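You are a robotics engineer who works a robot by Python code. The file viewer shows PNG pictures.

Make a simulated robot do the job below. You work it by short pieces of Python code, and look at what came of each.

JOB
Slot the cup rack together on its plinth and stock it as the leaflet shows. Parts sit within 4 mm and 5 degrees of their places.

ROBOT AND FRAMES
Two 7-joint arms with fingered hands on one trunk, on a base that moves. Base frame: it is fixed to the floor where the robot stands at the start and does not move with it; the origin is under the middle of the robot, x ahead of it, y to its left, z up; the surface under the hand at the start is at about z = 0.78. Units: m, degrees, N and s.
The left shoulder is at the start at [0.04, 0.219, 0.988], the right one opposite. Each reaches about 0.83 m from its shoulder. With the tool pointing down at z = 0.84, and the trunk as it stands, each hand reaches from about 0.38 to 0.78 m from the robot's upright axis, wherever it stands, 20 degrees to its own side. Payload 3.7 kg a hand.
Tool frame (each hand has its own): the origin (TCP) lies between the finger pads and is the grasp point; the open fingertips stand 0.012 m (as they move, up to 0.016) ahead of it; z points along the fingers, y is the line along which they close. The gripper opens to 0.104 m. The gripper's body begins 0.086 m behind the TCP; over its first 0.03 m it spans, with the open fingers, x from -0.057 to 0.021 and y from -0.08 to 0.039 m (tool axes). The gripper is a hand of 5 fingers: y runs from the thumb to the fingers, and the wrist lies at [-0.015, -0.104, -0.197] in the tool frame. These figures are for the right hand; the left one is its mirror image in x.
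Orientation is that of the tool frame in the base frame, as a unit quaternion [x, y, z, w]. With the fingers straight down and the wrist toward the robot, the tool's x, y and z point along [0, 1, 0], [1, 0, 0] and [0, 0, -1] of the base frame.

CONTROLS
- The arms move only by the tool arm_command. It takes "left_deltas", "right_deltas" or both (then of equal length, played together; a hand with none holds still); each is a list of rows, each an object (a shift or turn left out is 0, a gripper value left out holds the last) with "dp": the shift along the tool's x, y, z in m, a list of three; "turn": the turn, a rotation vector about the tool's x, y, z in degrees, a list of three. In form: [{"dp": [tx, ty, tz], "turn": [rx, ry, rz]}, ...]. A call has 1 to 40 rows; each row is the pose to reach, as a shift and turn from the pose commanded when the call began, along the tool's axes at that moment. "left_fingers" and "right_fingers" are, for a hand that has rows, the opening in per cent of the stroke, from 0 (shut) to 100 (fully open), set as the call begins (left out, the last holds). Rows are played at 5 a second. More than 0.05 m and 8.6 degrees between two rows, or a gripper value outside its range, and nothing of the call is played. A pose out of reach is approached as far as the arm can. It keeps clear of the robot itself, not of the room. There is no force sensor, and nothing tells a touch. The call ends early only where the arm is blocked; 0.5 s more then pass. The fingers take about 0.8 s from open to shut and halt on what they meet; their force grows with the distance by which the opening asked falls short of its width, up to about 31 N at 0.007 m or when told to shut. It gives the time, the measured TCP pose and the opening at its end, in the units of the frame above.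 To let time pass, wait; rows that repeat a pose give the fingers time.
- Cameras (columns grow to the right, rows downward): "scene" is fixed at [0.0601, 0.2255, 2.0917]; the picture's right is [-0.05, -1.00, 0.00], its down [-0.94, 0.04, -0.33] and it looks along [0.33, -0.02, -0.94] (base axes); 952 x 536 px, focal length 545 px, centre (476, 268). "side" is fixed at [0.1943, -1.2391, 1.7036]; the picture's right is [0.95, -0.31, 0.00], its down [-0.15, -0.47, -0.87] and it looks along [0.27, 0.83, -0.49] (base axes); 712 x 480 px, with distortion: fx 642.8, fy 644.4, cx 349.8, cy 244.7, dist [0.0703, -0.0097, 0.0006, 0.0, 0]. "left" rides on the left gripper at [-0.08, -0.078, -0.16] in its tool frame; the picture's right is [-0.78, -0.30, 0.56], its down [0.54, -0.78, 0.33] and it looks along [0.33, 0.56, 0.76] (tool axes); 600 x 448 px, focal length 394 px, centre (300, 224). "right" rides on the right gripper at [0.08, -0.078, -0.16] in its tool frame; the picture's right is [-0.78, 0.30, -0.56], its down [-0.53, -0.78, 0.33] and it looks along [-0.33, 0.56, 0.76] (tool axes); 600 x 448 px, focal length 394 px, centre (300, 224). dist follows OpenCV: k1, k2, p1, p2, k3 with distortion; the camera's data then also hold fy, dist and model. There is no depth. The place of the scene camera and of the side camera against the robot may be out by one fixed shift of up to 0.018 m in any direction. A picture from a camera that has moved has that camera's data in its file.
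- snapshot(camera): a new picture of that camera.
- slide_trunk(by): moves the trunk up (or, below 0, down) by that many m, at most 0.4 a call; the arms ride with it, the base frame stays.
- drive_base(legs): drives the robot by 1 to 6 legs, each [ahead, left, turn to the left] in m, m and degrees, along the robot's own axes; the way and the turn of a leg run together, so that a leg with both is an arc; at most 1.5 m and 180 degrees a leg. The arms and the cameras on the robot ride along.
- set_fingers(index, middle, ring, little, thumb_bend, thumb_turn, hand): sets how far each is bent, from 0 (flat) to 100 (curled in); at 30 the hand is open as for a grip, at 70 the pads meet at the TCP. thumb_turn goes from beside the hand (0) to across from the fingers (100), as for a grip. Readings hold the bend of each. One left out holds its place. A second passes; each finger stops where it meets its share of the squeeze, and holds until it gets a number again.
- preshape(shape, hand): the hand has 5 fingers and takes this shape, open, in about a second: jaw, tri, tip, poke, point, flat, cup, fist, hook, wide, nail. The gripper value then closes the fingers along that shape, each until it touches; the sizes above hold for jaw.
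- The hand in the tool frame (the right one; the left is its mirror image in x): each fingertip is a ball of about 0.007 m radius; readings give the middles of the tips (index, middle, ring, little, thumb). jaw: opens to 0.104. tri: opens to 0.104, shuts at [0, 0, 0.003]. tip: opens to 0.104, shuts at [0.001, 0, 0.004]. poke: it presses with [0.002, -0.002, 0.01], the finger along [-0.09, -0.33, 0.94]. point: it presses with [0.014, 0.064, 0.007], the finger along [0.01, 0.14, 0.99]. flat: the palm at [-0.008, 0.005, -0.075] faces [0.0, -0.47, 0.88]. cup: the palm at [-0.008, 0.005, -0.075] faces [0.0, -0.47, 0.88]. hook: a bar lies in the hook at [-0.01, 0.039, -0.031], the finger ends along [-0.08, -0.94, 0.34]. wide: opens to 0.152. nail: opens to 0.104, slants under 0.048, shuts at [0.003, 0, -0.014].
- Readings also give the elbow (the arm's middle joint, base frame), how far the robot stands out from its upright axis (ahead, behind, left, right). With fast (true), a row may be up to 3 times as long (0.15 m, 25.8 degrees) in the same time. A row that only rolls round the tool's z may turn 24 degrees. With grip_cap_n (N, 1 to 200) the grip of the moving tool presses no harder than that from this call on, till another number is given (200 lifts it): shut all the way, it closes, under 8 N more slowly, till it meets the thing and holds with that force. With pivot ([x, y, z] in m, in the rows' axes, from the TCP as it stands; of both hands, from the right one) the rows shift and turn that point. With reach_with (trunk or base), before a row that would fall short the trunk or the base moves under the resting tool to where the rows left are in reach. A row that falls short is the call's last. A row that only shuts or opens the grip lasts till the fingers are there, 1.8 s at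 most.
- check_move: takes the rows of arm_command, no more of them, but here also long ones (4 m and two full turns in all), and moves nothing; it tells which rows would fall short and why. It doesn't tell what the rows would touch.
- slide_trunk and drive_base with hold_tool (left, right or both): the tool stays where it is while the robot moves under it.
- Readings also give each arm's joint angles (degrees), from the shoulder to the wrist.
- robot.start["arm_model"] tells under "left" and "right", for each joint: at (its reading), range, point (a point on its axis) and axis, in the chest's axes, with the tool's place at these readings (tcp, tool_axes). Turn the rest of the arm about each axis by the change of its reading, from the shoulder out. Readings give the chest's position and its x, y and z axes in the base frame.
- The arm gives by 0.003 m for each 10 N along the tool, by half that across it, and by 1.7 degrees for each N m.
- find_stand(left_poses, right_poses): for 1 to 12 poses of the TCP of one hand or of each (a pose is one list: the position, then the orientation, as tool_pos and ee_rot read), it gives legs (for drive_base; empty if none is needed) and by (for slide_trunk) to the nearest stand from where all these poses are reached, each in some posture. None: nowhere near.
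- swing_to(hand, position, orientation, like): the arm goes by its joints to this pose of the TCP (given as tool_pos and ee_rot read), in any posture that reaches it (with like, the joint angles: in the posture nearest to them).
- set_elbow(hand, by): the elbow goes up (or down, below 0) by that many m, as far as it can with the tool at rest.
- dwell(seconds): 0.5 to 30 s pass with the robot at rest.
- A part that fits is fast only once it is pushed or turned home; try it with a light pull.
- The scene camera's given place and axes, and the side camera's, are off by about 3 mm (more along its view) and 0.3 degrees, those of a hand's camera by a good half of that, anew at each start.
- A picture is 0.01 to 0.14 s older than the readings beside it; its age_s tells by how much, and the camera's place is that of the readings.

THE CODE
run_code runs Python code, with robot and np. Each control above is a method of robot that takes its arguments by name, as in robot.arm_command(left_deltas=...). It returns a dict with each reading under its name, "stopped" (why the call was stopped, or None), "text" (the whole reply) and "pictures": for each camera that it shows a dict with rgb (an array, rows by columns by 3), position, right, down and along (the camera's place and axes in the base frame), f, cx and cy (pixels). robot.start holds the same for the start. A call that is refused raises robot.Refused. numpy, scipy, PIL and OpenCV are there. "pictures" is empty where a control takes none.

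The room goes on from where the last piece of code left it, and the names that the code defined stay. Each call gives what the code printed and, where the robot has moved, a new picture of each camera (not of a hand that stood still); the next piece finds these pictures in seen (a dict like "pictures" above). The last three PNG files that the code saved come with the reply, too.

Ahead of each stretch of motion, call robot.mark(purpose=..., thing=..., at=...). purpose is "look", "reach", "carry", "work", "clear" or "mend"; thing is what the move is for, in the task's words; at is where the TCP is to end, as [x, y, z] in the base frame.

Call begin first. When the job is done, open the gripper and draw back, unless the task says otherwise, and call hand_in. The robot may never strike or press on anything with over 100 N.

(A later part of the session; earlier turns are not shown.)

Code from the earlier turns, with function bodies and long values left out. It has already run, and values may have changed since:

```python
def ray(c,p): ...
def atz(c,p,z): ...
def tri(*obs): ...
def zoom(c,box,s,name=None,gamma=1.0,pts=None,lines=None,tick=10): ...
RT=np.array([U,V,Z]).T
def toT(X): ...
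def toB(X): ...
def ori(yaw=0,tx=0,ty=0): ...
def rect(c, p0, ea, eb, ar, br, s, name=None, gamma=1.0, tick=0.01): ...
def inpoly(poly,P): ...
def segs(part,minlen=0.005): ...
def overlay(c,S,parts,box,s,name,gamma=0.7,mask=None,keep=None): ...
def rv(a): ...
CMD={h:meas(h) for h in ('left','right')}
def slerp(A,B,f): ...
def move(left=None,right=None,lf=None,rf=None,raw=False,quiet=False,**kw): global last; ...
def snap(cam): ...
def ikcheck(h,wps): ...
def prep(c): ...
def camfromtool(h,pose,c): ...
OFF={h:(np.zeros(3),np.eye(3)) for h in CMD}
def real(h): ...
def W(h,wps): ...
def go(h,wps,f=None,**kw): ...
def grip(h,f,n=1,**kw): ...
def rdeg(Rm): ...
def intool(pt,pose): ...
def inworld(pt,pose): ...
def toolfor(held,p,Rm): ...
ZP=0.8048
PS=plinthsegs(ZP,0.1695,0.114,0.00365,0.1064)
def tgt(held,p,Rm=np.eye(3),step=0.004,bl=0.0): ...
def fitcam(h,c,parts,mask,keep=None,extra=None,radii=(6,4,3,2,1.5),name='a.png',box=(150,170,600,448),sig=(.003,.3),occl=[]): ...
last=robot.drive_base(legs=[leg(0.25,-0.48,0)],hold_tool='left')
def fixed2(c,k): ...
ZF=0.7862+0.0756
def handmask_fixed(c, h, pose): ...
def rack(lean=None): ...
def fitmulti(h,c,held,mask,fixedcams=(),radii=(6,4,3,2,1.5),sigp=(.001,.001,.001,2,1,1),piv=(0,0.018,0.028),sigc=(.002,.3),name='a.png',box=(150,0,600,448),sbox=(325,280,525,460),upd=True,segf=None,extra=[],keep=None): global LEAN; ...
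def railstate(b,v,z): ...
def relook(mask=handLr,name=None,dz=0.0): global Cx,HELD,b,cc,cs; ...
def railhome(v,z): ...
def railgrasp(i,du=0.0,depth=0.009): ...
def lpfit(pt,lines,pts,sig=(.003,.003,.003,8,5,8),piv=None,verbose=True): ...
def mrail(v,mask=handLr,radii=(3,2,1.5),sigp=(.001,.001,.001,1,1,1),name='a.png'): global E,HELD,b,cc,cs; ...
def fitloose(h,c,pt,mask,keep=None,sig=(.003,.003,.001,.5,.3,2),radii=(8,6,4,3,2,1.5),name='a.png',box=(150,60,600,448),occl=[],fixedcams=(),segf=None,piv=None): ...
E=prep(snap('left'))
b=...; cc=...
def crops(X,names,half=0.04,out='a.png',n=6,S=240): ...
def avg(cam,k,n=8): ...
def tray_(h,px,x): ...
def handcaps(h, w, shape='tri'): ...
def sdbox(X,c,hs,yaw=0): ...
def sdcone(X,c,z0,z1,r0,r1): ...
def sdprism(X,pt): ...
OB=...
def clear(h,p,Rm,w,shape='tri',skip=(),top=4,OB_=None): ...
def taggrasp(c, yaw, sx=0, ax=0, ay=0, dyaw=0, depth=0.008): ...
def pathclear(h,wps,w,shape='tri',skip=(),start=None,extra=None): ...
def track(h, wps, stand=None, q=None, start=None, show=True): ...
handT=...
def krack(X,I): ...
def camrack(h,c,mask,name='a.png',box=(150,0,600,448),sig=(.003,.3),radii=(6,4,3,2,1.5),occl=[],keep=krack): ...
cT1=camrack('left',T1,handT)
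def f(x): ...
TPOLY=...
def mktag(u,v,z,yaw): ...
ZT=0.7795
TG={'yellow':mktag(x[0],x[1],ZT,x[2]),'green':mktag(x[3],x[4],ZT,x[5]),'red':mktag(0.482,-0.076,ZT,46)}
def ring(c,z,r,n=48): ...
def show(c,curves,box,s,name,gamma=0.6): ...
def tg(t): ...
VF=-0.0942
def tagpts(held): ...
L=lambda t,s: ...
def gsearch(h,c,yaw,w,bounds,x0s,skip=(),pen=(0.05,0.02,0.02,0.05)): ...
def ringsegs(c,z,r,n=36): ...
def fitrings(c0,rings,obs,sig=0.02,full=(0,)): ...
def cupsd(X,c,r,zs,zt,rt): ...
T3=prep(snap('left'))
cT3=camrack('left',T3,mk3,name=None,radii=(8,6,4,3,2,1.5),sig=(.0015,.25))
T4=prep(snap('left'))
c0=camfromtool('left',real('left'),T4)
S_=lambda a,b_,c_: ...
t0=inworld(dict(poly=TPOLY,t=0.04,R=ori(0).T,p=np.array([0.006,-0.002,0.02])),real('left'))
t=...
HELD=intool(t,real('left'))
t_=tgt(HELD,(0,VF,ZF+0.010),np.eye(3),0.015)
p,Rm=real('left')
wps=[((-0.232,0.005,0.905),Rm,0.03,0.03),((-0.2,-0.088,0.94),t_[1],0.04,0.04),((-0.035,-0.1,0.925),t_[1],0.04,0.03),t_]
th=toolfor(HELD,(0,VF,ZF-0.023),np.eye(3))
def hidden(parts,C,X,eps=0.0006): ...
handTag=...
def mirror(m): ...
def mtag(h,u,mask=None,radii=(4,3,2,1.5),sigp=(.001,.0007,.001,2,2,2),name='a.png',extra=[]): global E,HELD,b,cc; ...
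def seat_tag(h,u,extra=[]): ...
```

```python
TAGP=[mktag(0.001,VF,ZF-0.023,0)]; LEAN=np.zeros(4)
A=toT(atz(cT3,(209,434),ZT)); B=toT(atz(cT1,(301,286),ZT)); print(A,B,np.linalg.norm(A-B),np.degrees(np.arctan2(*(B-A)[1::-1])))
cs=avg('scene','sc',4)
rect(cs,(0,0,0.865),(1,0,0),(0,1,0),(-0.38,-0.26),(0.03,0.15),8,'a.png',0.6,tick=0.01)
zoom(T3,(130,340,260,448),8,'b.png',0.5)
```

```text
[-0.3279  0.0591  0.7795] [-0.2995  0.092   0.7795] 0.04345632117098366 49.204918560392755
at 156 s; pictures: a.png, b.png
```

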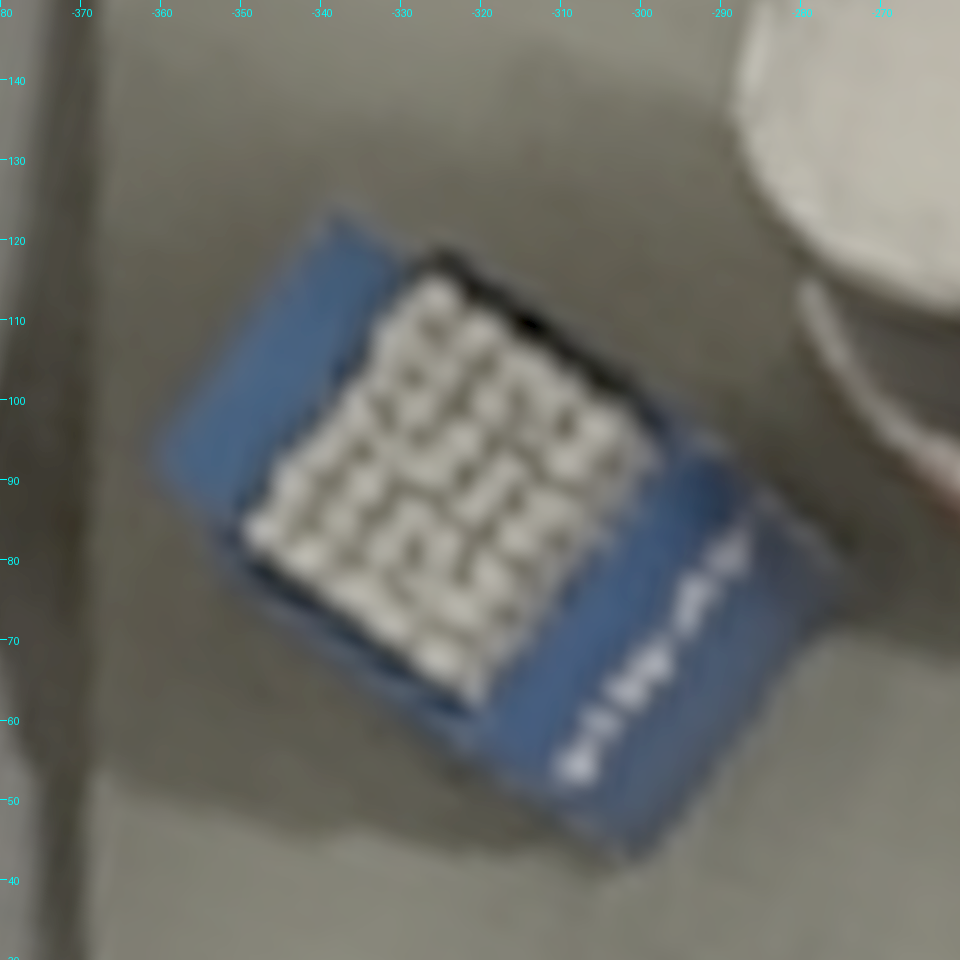

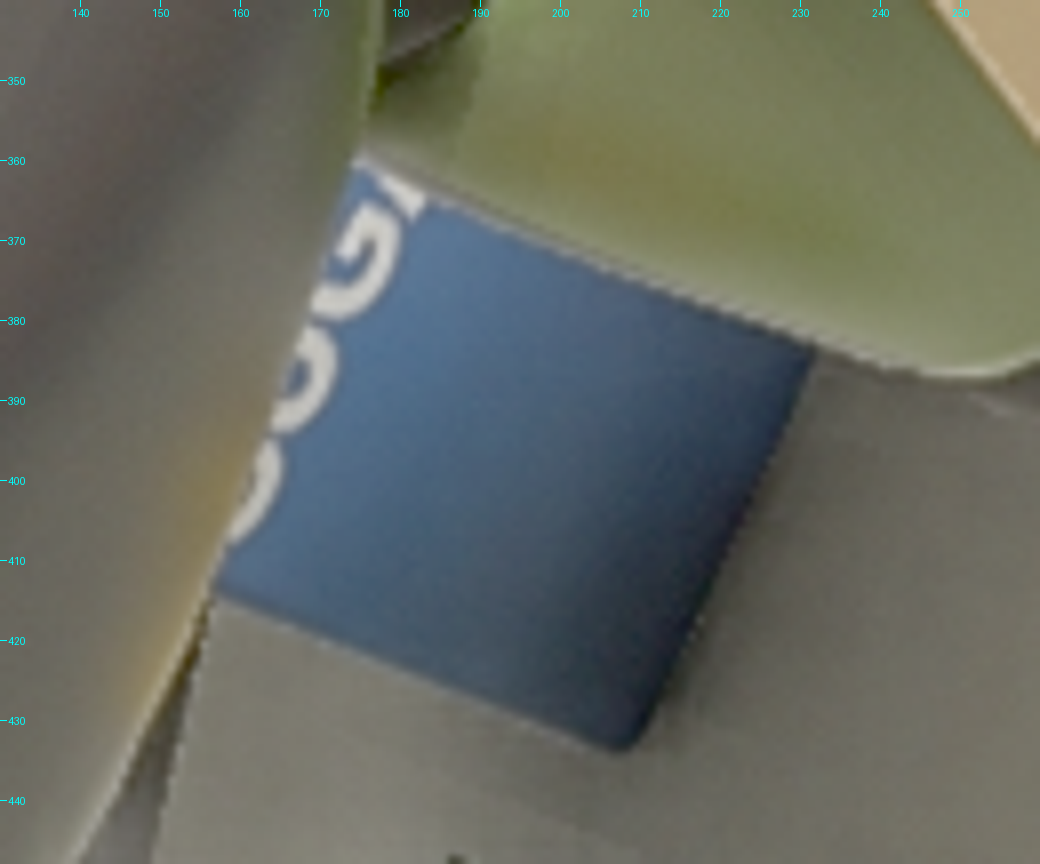

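```python
OB['blue']=lambda X:sdbox(X,(-0.3335,0.091,0.83),(0.025,0.023,0.05),-38)
c_,y_=tg(TG['green']); res=[]
for sx in (0,-0.003,-0.006):
    for ax in (0,4,8,12,16):
        for ay in (-12,-8,-4,0,4):
            for dy in (0,5,10):
                p,Rm=taggrasp(c_,y_,sx,ax,ay,dy,0.007); c=clear('left',p,Rm,0.021,skip=('table','greentag'),top=3); res.append((c[0][0],sx,ax,ay,dy,c))
res.sort(key=lambda r:-r[0]); [print(r) for r in res[:5]]; print(); [print(r) for r in [r for r in res if r[4]==0][:6]]
```

```text
(8.6, -0.006, 4, -12, 10, [(8.6, 'redlid', 't1'), (10.0, 'blue', 'i1'), (10.1, 'wall', 'palm')])
(7.8, -0.006, 4, -8, 10, [(7.8, 'blue', 'i1'), (7.8, 'redlid', 't1'), (14.1, 'wall', 'palm')])
(7.7, -0.006, 0, -12, 10, [(7.7, 'wall', 'palm'), (9.2, 'blue', 'i1'), (12.8, 'redlid', 't1')])
(7.6, -0.006, 4, -12, 5, [(7.6, 'blue', 'i1'), (9.0, 'wall', 'palm'), (10.5, 'redlid', 't1')])
(7.4, -0.003, 4, -12, 10, [(7.4, 'blue', 'i1'), (7.5, 'redlid', 't1'), (12.8, 'wall', 'palm')])

(6.6, -0.006, 8, -12, 0, [(6.6, 'blue', 'i1'), (8.8, 'redlid', 't1'), (10.2, 'wall', 'palm')])
(5.4, -0.006, 4, -12, 0, [(5.4, 'blue', 'i1'), (8.4, 'wall', 'palm'), (12.7, 'redlid', 't1')])
(4.6, -0.006, 8, -8, 0, [(4.6, 'blue', 'i1'), (6.7, 'redlid', 't1'), (14.6, 'wall', 'palm')])
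(4.5, -0.006, 12, -12, 0, [(4.5, 'redlid', 't1'), (8.0, 'blue', 'i1'), (12.0, 'wall', 'palm')])
(4.2, -0.006, 0, -12, 0, [(4.2, 'blue', 'i1'), (6.7, 'wall', 'palm'), (15.8, 'redlid', 't1')])
(4.0, -0.003, 8, -12, 0, [(4.0, 'blue', 'i1'), (7.5, 'redlid', 't1'), (13.0, 'wall', 'palm')])
at 156 s; pictures: none, as the robot has not moved
```

```python
print(toT(atz(cs,(205,231),0.857)),toT(atz(cs,(221,309),0.857)),toT(atz(cs,(264,488),ZT)))
Gp,Gr=taggrasp(c_,y_,-0.005,6,-6,5,0.007); print(clear('left',Gp,Gr,0.021,top=6))
p,Rm=real('left')
wps=[(p+[0,-0.002,0.045],Rm,0.02,0.02),((-0.06,-0.098,0.925),slerp(Rm,Gr,.15),0.04,0.04),((-0.22,-0.07,0.935),slerp(Rm,Gr,.7),0.04,0.05),((-0.315,0.005,0.915),Gr,0.035,0.02),(Gp+[0.002,-0.002,0.068],Gr,0.02)]
pathclear('left',wps,0.021); pathclear('left',[(Gp,Gr,0.005)],0.021,start=wps[-1][:2]); track('left',wps+[(Gp,Gr)]); ikcheck('left',W('left',wps+[(Gp,Gr)]))
```

```text
[-0.3958  0.4936  0.857 ] [-0.394   0.2843  0.857 ] [-0.4057 -0.1239  0.7795]
[(3.4, 'greentag', 'm3'), (4.0, 'blue', 'i1'), (6.0, 'redlid', 't1'), (7.6, 'table', 't3'), (17.4, 'wall', 'palm'), (57.7, 'rack', 'cam')]
15 rows [(7.5, 'rack', 't3', 0), (9.6, 'blue', 'i2', 14), (19.4, 'wall', 'palm', 14), (24.4, 'redlid', 't2', 14), (49.9, 'greentag', 't3', 14), (71.8, 'redcup', 'i2', 14)]
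14 rows [(3.0, 'greentag', 'm3', 11), (4.0, 'blue', 'i1', 13), (5.9, 'redlid', 't1', 13), (7.6, 'table', 't3', 13), (17.4, 'wall', 'palm', 13), (57.7, 'rack', 'cam', 13)]
left q [ 30.  69. -54.  69.  52. -23.  47.] err 0.0 margin 4 elbow [-0.26 -0.37  1.12] min u -0.289 min z 1.095
left 18 every row is in reach
at 156 s; pictures: scene, side
```

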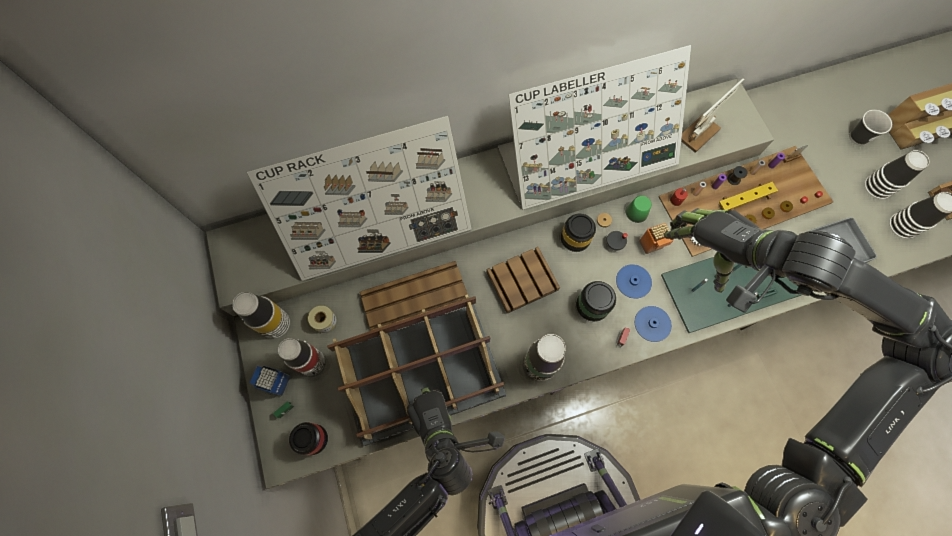

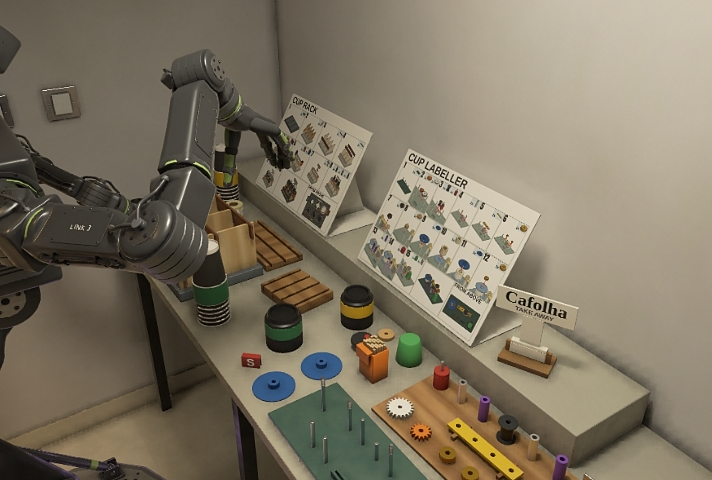

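```python
cd=avg('side','sd',4)
def vline(c,qs):
    out=[]
    for q in qs:
        o,d=ray(c,q); o=toT(o); d=d@RT; n=np.array([-d[1],d[0]]); n/=np.linalg.norm(n); out.append((n,n@o[:2]))
    return out
Ls=vline(cs,[(0,58),(100,142),(195,221)])+vline(cd,[(275.5,5),(279,90)])
print(np.linalg.lstsq(np.array([l[0] for l in Ls]),np.array([l[1] for l in Ls]),rcond=None)[0])
X,e=tri((cs,(193,503.5)),(cd,(76.5,85.5))); print(toT(X),e)
zoom(cs,(150,490,220,536),10,'a.png',0.7); zoom(cd,(0,70,100,140),8,'b.png',0.7)
```

```text
[-0.3984  0.4988]
[-0.3603 -0.1412  1.199 ] [array([ 0.1, -1.5]), array([-0.8,  0.1])]
at 156 s; pictures: a.png, b.png
```

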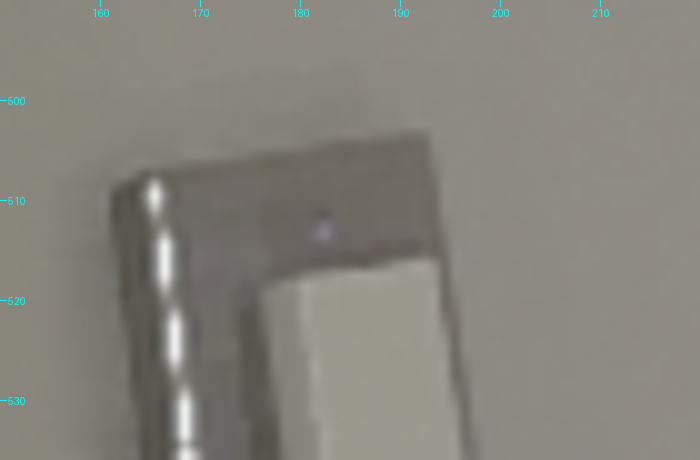

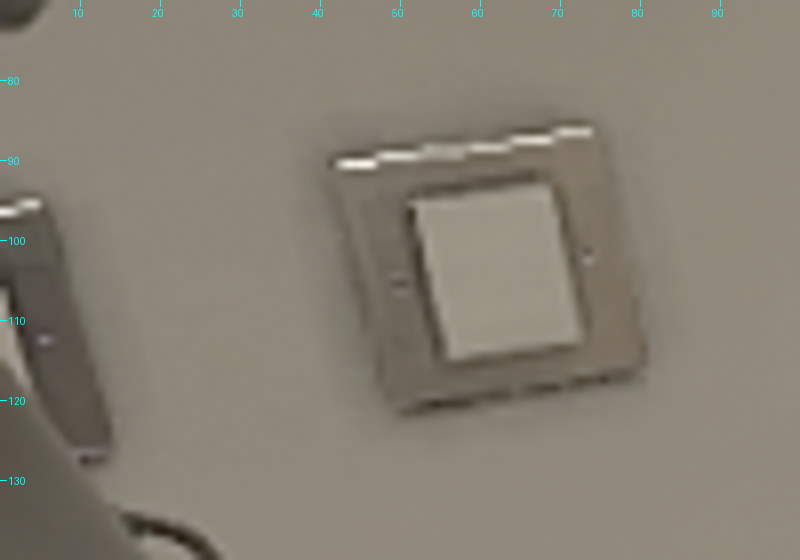

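```python
X,e=tri((cs,(182.3,513)),(cd,(73.7,102.3))); print(toT(X),e)
OB['wall']=lambda X:X[:,0]+0.407-0.017*X[:,1]
Gp,Gr=taggrasp(c_,y_,-0.005,6,-5,6,0.007); print(clear('left',Gp,Gr,0.021,top=6))
wps=[(p+[0,-0.002,0.045],Rm,0.02,0.02),((-0.06,-0.098,0.925),slerp(Rm,Gr,.15),0.04,0.04),((-0.22,-0.07,0.935),slerp(Rm,Gr,.7),0.04,0.05),((-0.31,0.003,0.915),Gr,0.03,0.02),(Gp+[0.004,-0.004,0.07],Gr,0.02)]
robot.mark(purpose='clear',thing='yellow tag',at=list(toB(p+[0,0,0.045])))
grip('left',21,1)
OFF['left']=(np.array([.0022,-.0025,.0032]),rv((-0.2,0.1,0.3)))
wps[0]=(CMD['left'][0]+OFF['left'][0]+[0,0,0.045],Rm,0.02,0.02)
robot.mark(purpose='reach',thing='green tag',at=list(toB(Gp)))
go('left',wps)
T5=prep(snap('left')); c0=camfromtool('left',real('left'),T5); g=TG['green']
overlay(c0,np.concatenate([segs(g)]+[segs(p) for p in rack()]+[PS[:4]]),[g]+rack(),(100,0,600,448),3,'a.png',0.6,keep=lambda X,I:(X[:,2]>ZP-0.0003)|(I<30))
```

```text
[-0.4059 -0.1465  1.1423] [array([-0. ,  0.2]), array([ 0.1, -0. ])]
[(3.1, 'greentag', 'm3'), (3.9, 'blue', 'i1'), (5.5, 'redlid', 't1'), (7.6, 'table', 't3'), (10.5, 'wall', 'palm'), (53.0, 'rack', 'cam')]
rows 1
t 157.6 stopped None
left p [ 0.0053 -0.0935  0.8568] err mm [ 3.  -0.3  0.9] deg [ 0.15 -0.1   0.24] w 0.0215 bend [61.0, 61.0, 96.0, 97.0, 62.0, 100.0] q [ 27.  64. -66. 133.   2. -71.  76.] elb [-0.25 -0.36  1.09]
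rows 16
t 162.0 stopped None
left p [-0.3263  0.0144  0.8687] err mm [ 2.  -2.7  1.4] deg [ 0.15  0.04 -0.11] w 0.0215 bend [61.0, 61.0, 95.0, 96.0, 62.0, 100.0] q [ 34.  78. -55.  81.  52. -31.  52.] elb [-0.28 -0.38  1.16]
at 162 s; pictures: scene, left, side, a.png
```

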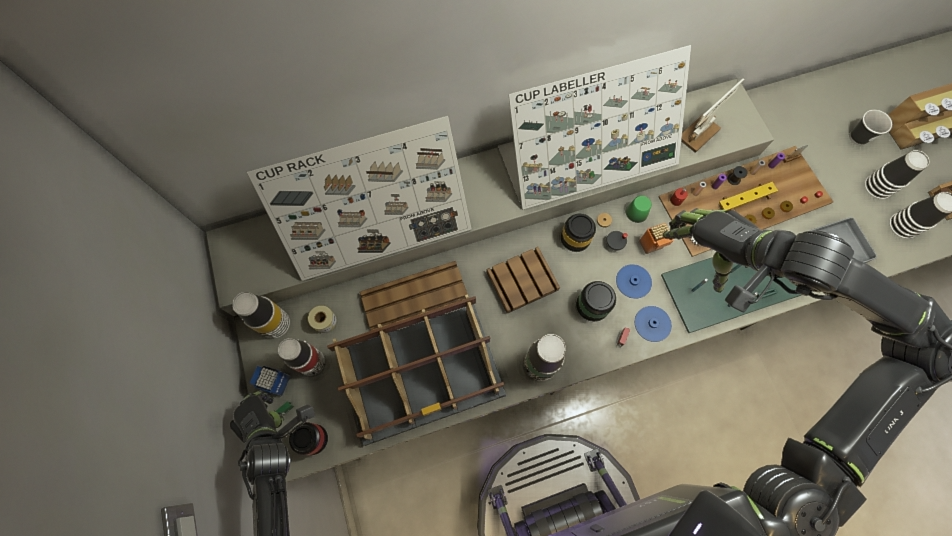

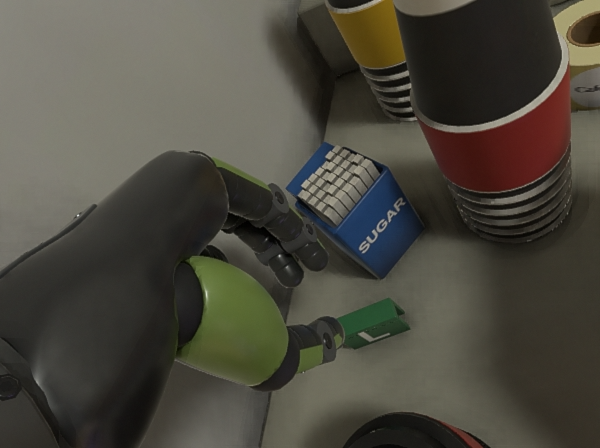

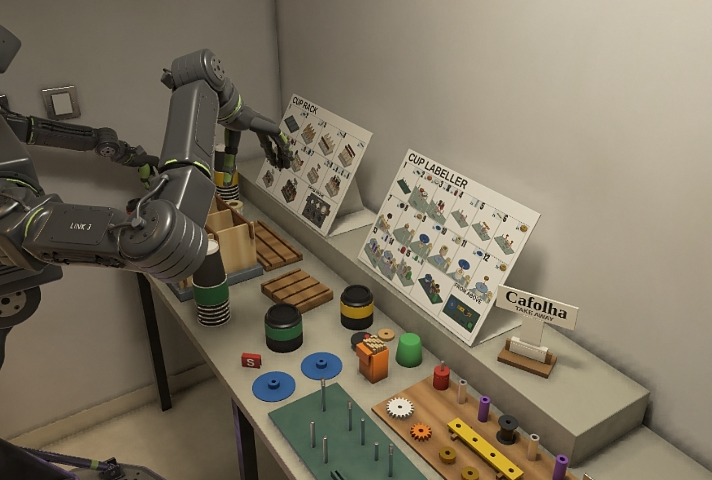

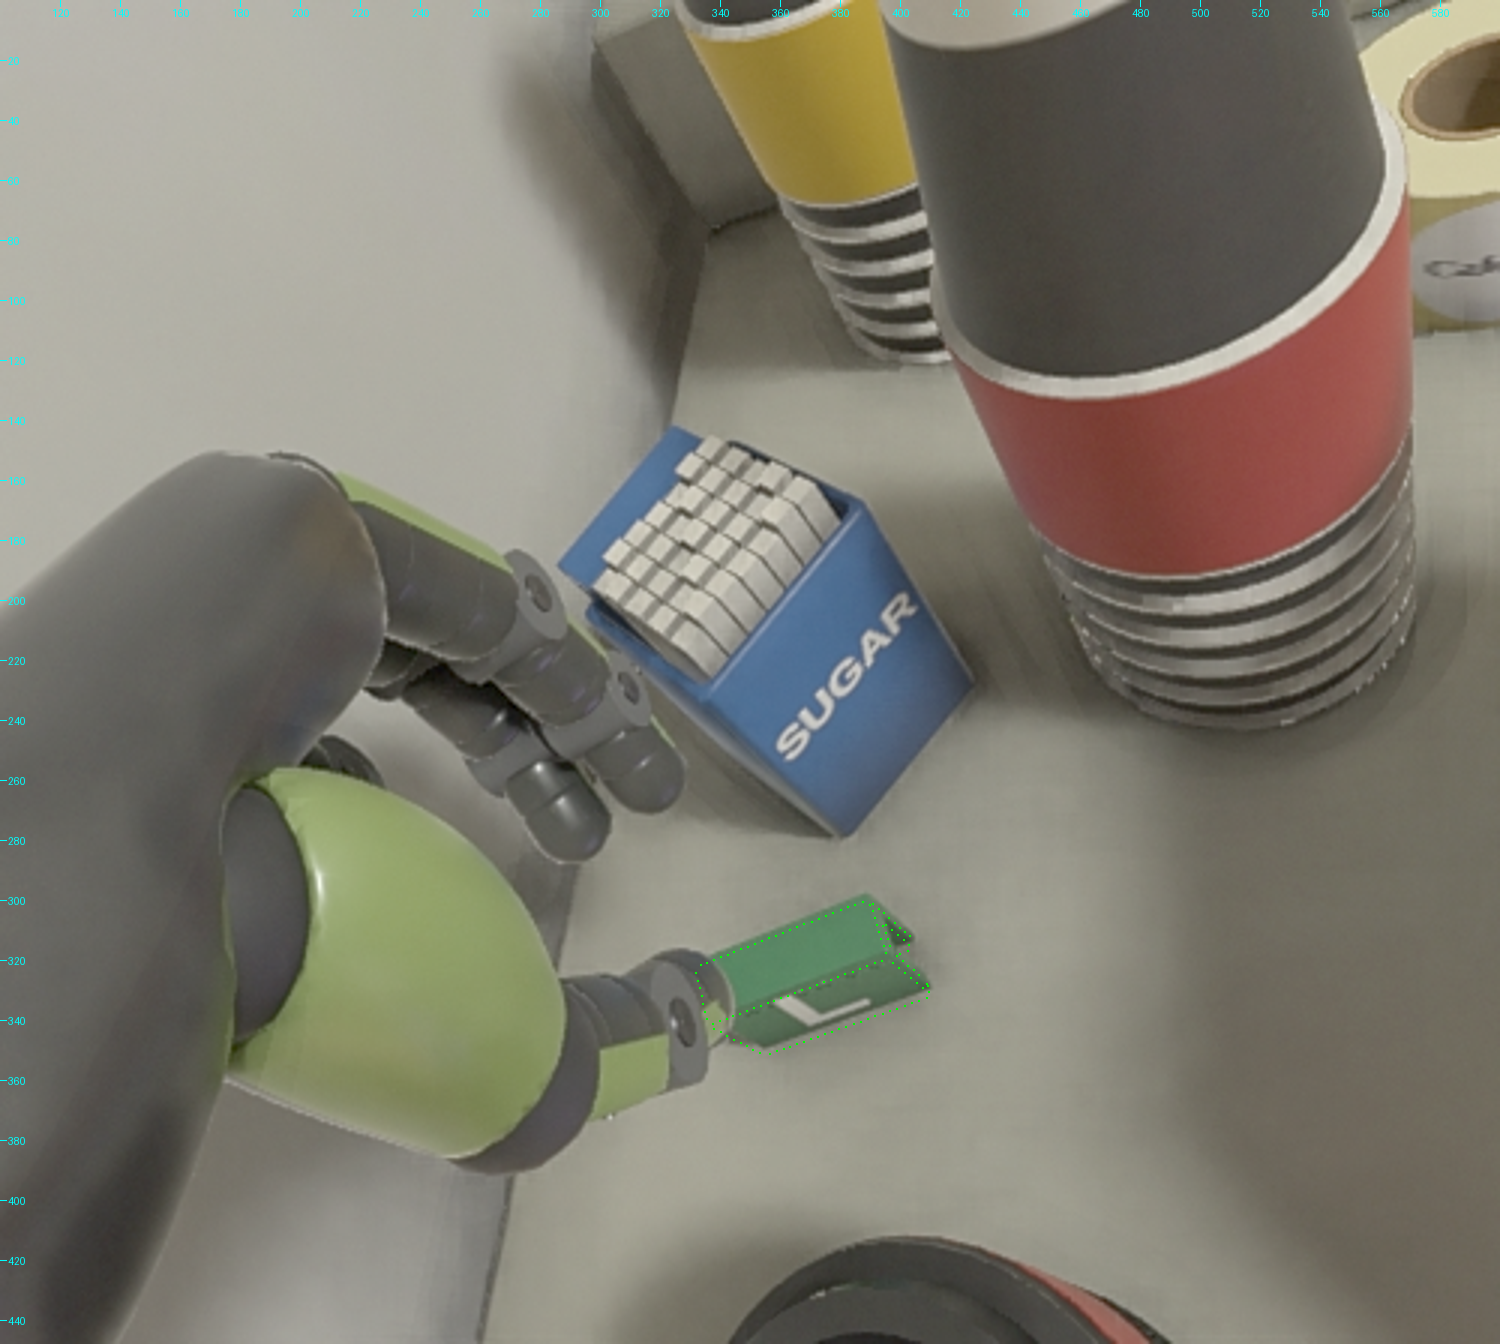

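```python
cT5=fitcam('left',T5,[g],handT,None,radii=(4,3,2,1.5),name=None,sig=(.0015,.15))
A=toT(atz(cT5,(381,280),ZT)); B=toT(atz(cT5,(425,227),ZT)); print(A,B,np.linalg.norm(A-B),np.degrees(np.arctan2(*(B-A)[1::-1])))
e1=(B-A)/np.linalg.norm(B-A); e2=np.array([-e1[1],e1[0],0])
rect(cT5,A,e1,(0,0,1),(-0.01,0.06),(-0.005,0.105),8,'a.png',0.6,tick=0.01)
zoom(T5,(275,130,440,290),7,'b.png',0.6)
Gp,Gr=taggrasp(c_,y_,-0.005,6,-5,6,0.007)
```

```text
n,med [(79, 0.09)]
[-0.  -1.3 -0.2] [-0.06  0.   -0.04] sd [0.7 0.7 0.9]
off left [ 2.2 -3.9  3. ] [-0.26  0.1   0.26]
[-0.3278  0.0559  0.7795] [-0.2987  0.095   0.7795] 0.0487107194194561 53.40001284307599
at 162 s; pictures: a.png, b.png
```

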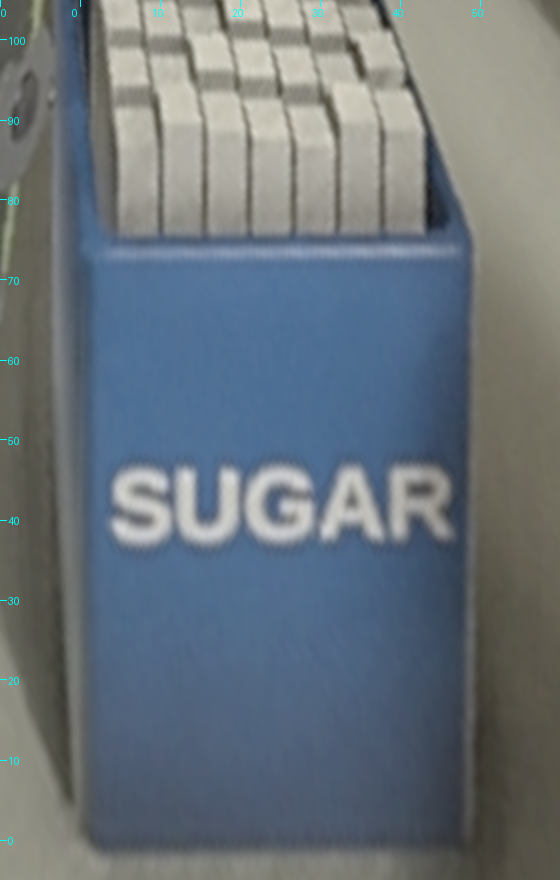

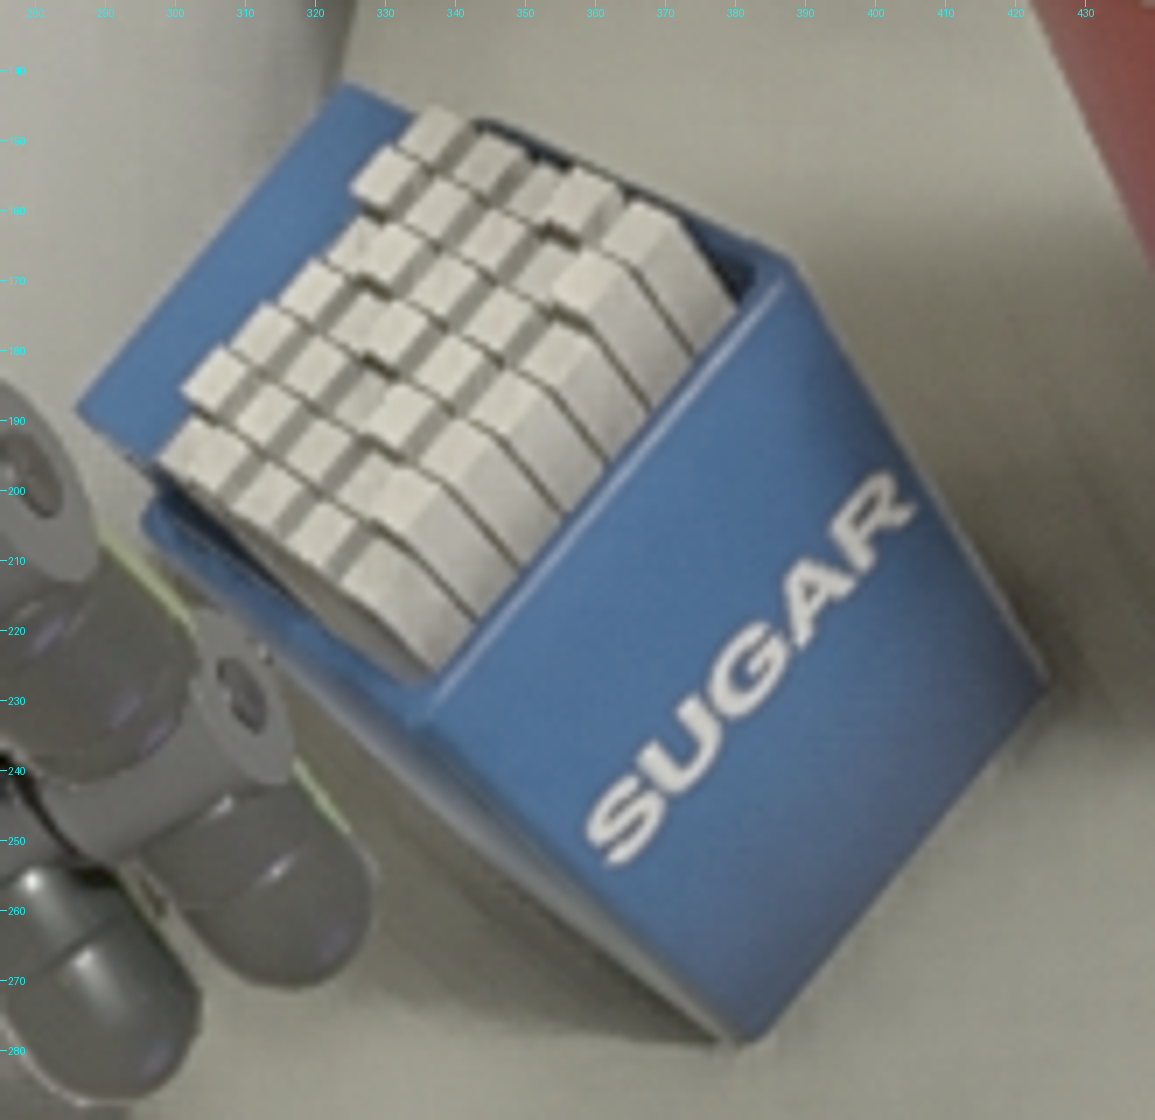

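```python
BLF=(A+B)/2; BLY=np.degrees(np.arctan2(e1[1],e1[0]))
OB['blue']=lambda X:np.minimum(sdbox(X,BLF+e2*0.026+[0,0,0.0375],(0.0235,0.025,0.0365),BLY)-0.001,sdbox(X,BLF+e2*0.021+[0,0,0.08],(0.02,0.018,0.013),BLY))
for a in ((-0.005,6,-5,6),(-0.006,7,-6,7),(-0.006,8,-6,6)):
    print(a,clear('left',*taggrasp(c_,y_,*a,0.007),0.021,top=5))
Gp,Gr=taggrasp(c_,y_,-0.006,7,-6,7,0.007)
go('left',[(Gp+[0,-0.001,0.025],Gr,0.015,0.005),(Gp,Gr,0.007)])
grip('left',0,1,grip_cap_n=5); print(last['left_fingertips'])
T6=prep(snap('left')); zoom(T6,(250,220,410,380),7,'a.png',0.55)
```

```text
(-0.005, 6, -5, 6) [(2.5, 'blue', 'i1'), (3.1, 'greentag', 'm3'), (5.5, 'redlid', 't1'), (7.6, 'table', 't3'), (10.5, 'wall', 'palm')]
(-0.006, 7, -6, 7) [(3.0, 'greentag', 'm3'), (4.6, 'blue', 'i1'), (4.7, 'redlid', 't1'), (7.3, 'table', 't3'), (9.4, 'wall', 'palm')]
(-0.006, 8, -6, 6) [(3.2, 'greentag', 'm3'), (3.8, 'redlid', 't1'), (4.5, 'blue', 'i1'), (7.0, 'table', 't3'), (9.8, 'wall', 'palm')]
rows 7
t 163.8 stopped None
left p [-0.3322  0.0213  0.7995] err mm [ 1.  -0.8  2. ] deg [0.2  0.18 0.05] w 0.0215 bend [61.0, 61.0, 95.0, 96.0, 62.0, 100.0] q [ 30.  70. -55.  70.  45. -23.  55.] elb [-0.26 -0.37  1.12]
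rows 1
t 164.7 stopped None
left p [-0.331   0.0213  0.8007] err mm [ 2.3 -0.7  3.2] deg [0.2  0.18 0.05] w 0.0062 bend [66.0, 66.0, 95.0, 97.0, 68.0, 100.0] q [ 30.  70. -55.  70.  45. -23.  55.] elb [-0.26 -0.37  1.12]
[[-0.009, 0.0125, 0.0044], [0.0091, 0.0108, 0.0042], [0.0254, -0.0072, -0.0545], [0.0363, -0.0081, -0.0611], [-0.0002, -0.0126, 0.0035]]
at 165 s; pictures: scene, left, side, a.png
```

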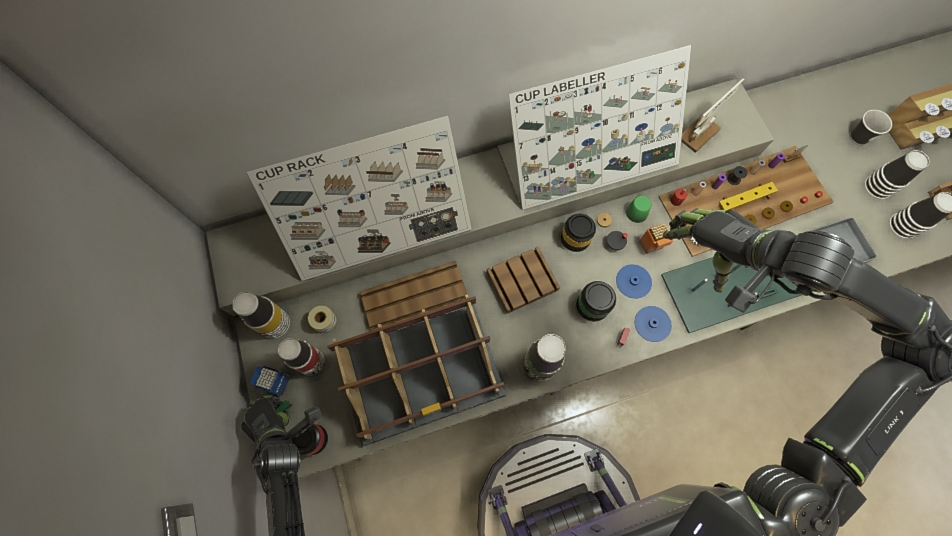

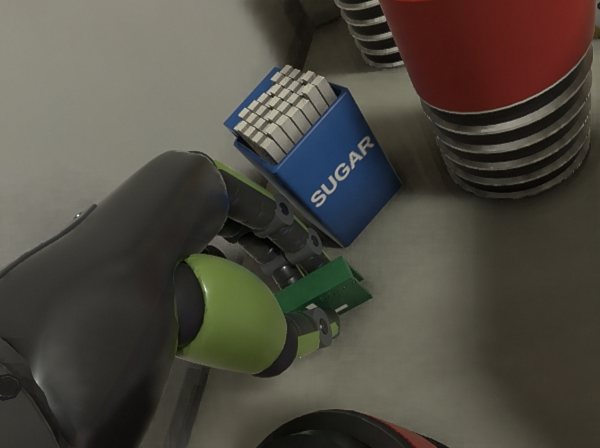

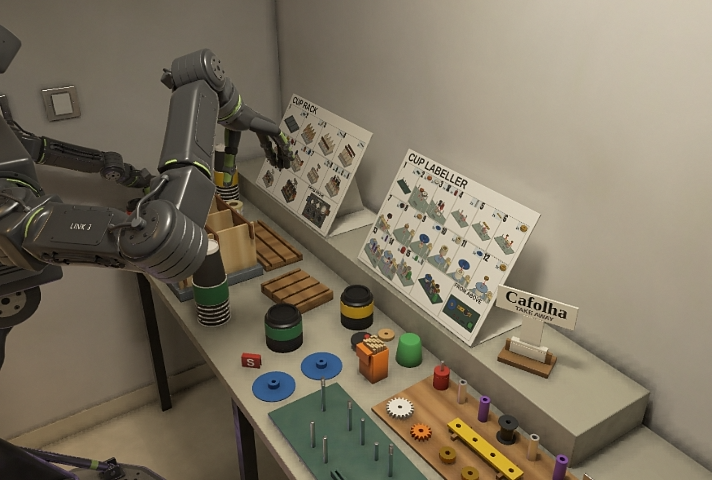

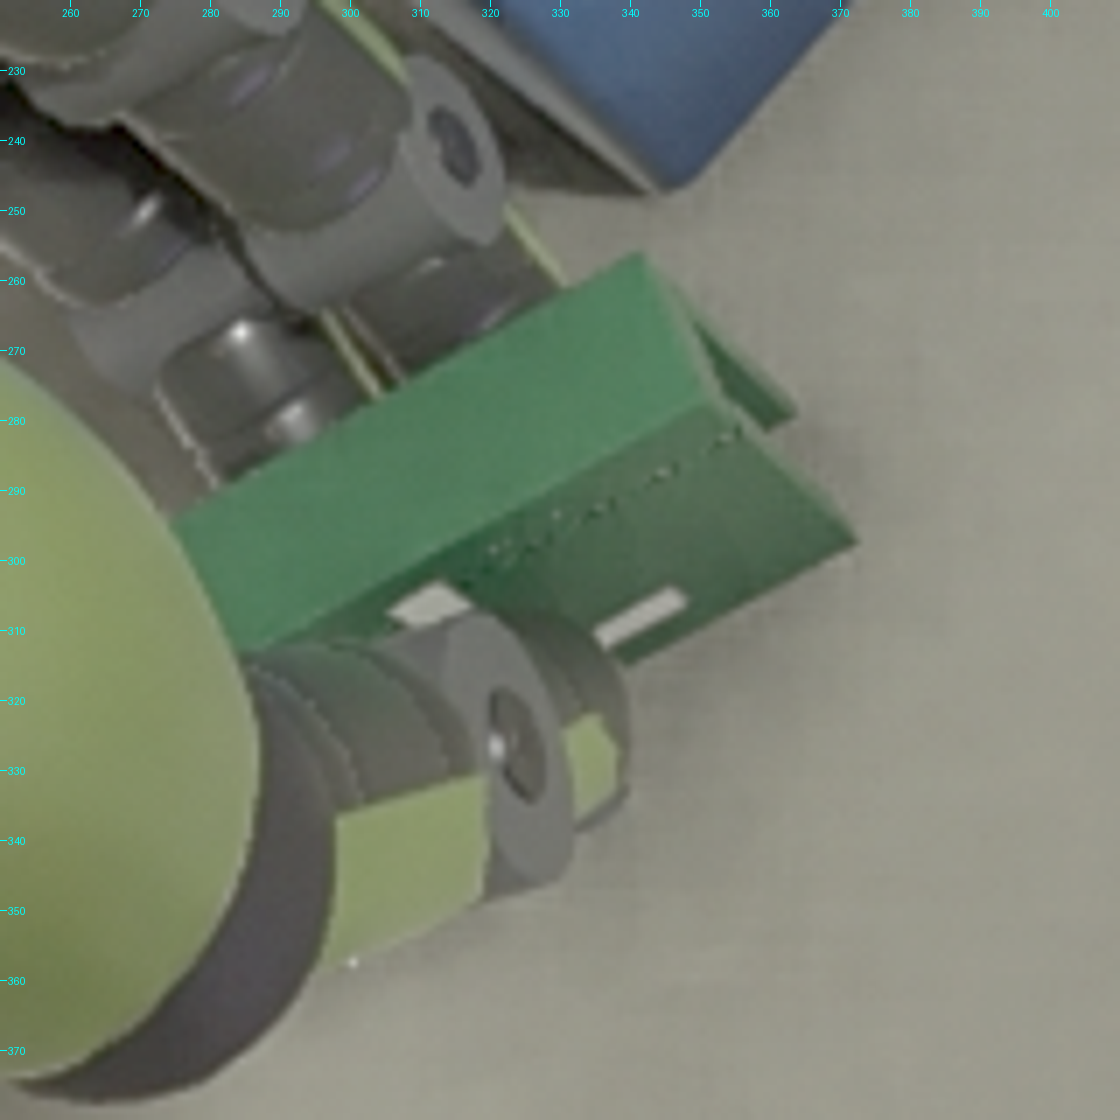

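```python
c0=camfromtool('left',real('left'),T6)
t=lpfit(TG['green'],[(c0,S_(1,1,1),S_(-1,1,1),[(274.5,294)]),(c0,S_(1,-1,1),S_(-1,-1,1),[(285,313.5)]),(c0,S_(1,-1,0),S_(-1,-1,0),[(339.5,315)])],
 [(c0,S_(1,1,1),(341.5,256)),(c0,S_(1,-1,1),(351.5,276.5)),(c0,S_(1,-1,0),(372.7,297.3)),(c0,S_(1,1,0),(364,278.7))],sig=(.002,.002,.001,8,4,8),piv=(0,0,.016))
HELD=intool(t,real('left')); print(HELD['p'],rdeg(ori(0)@HELD['R']),rdeg(t['R']))
del OB['greentag']
OB['grncup']=lambda X:cupsd(X,(0.277,-0.06),0.042,0.905,0.995,0.028)
OB['tags']=lambda X:np.min([sdbox(X,t_['p']+[0,0,.014],(.02,.0064,.014)) for t_ in TAGP],0)
t_=tgt(HELD,(0.1,VF,ZF+0.010),np.eye(3),0.015); print(t_[0],rdeg(t_[1]@ori(0).T))
p,Rm=real('left')
wps=[(p+[0.001,-0.002,0.03],Rm,0.012,0.0),(p+[0.008,-0.008,0.11],Rm,0.03,0.03),((-0.22,-0.08,0.945),slerp(Rm,t_[1],.5),0.04,0.05),((0.06,-0.1,0.925),t_[1],0.04,0.03),t_]
pathclear('left',wps,0.013,skip=('table',),extra=tagpts(HELD)); th=toolfor(HELD,(0.1,VF,ZF-0.023),np.eye(3)); track('left',wps+[th]); ikcheck('left',W('left',wps+[th])); print(clear('left',*th,0.022))
```

```text
res [-0.2  0.1  0.8  0.3 -0.8 -0.3  0.4  0.2  0.8 -0.5 -1. ] 
x [-0.0019  0.0009 -0.001   0.1653  1.3832  8.6045] sd [0.0004 0.0004 0.0009 0.4704 0.4949 0.4541]
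[-0.0021 -0.0014  0.0223] [-6.16  7.26  1.86] [ 0.44  1.34 31.21]
[ 0.0951 -0.095   0.8937] [ 6.16 -7.26 -1.86]
21 rows [(5.5, 'redlid', 't1', 0), (5.7, 'blue', 'i1', 0), (9.5, 'wall', 'palm', 0), (11.5, 'load-rack', '', 20), (22.7, 'rack', 't3', 20), (23.8, 'load-blue', '', 0)]
left q [ 30.  54. -66. 132.   8. -71.  78.] err 0.0 margin 4 elbow [-0.22 -0.33  1.05] min u -0.289 min z 1.052
left 22 every row is in reach
[(7.0, 'rack', 'i3'), (26.2, 'tags', 'l1'), (67.6, 'table', 't3'), (123.5, 'grncup', 'i1')]
at 165 s; pictures: scene, side
```

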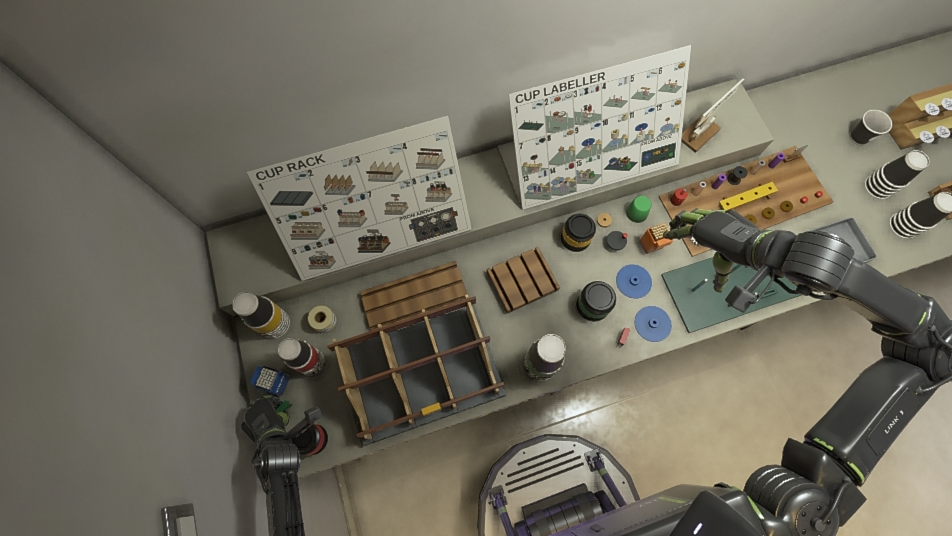

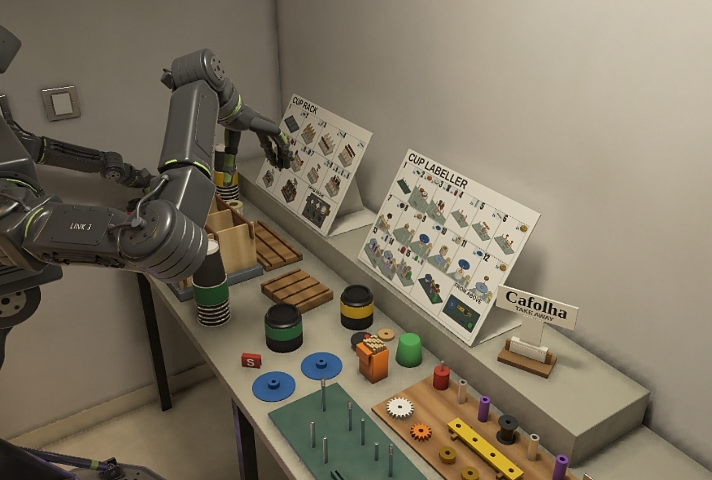

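```python
robot.mark(purpose='carry',thing='green tag',at=list(toB(th[0])))
w1=W('left',wps[:2]); OFF['left']=(np.array([.0033,-.001,.0022]),rv((0.1,0.1,0.3)))
move(left=w1+W('left',wps[2:]))
mtag('left',0.1,radii=(6,4,3,2,1.5),extra=TAGP)
```

```text
rows 21
t 170.1 stopped None
left p [ 0.0929 -0.0953  0.8917] err mm [ 1.1 -1.2  0.2] deg [0.14 0.25 0.04] w 0.0061 bend [66.0, 67.0, 100.0, 100.0, 68.0, 100.0] q [ 34.  56. -65. 136.  13. -74.  76.] elb [-0.23 -0.33  1.07]
n,med [(1258, 0.26)]
slip [0.  0.5 0.6] [1.11 2.96 2.85] sd cam [0.1 0.1 0.2] sd rot [0.32 0.5  0.41] lean [-0.29 -0.46 -0.15 -0.06]
off left [ 2.6 -1.5  0.8] [0.54 0.37 0.27]
tag from home [-1.6  0.5 32.2] [1.55 3.22 2.83]
at 170 s; pictures: scene, left, side, a.png
```

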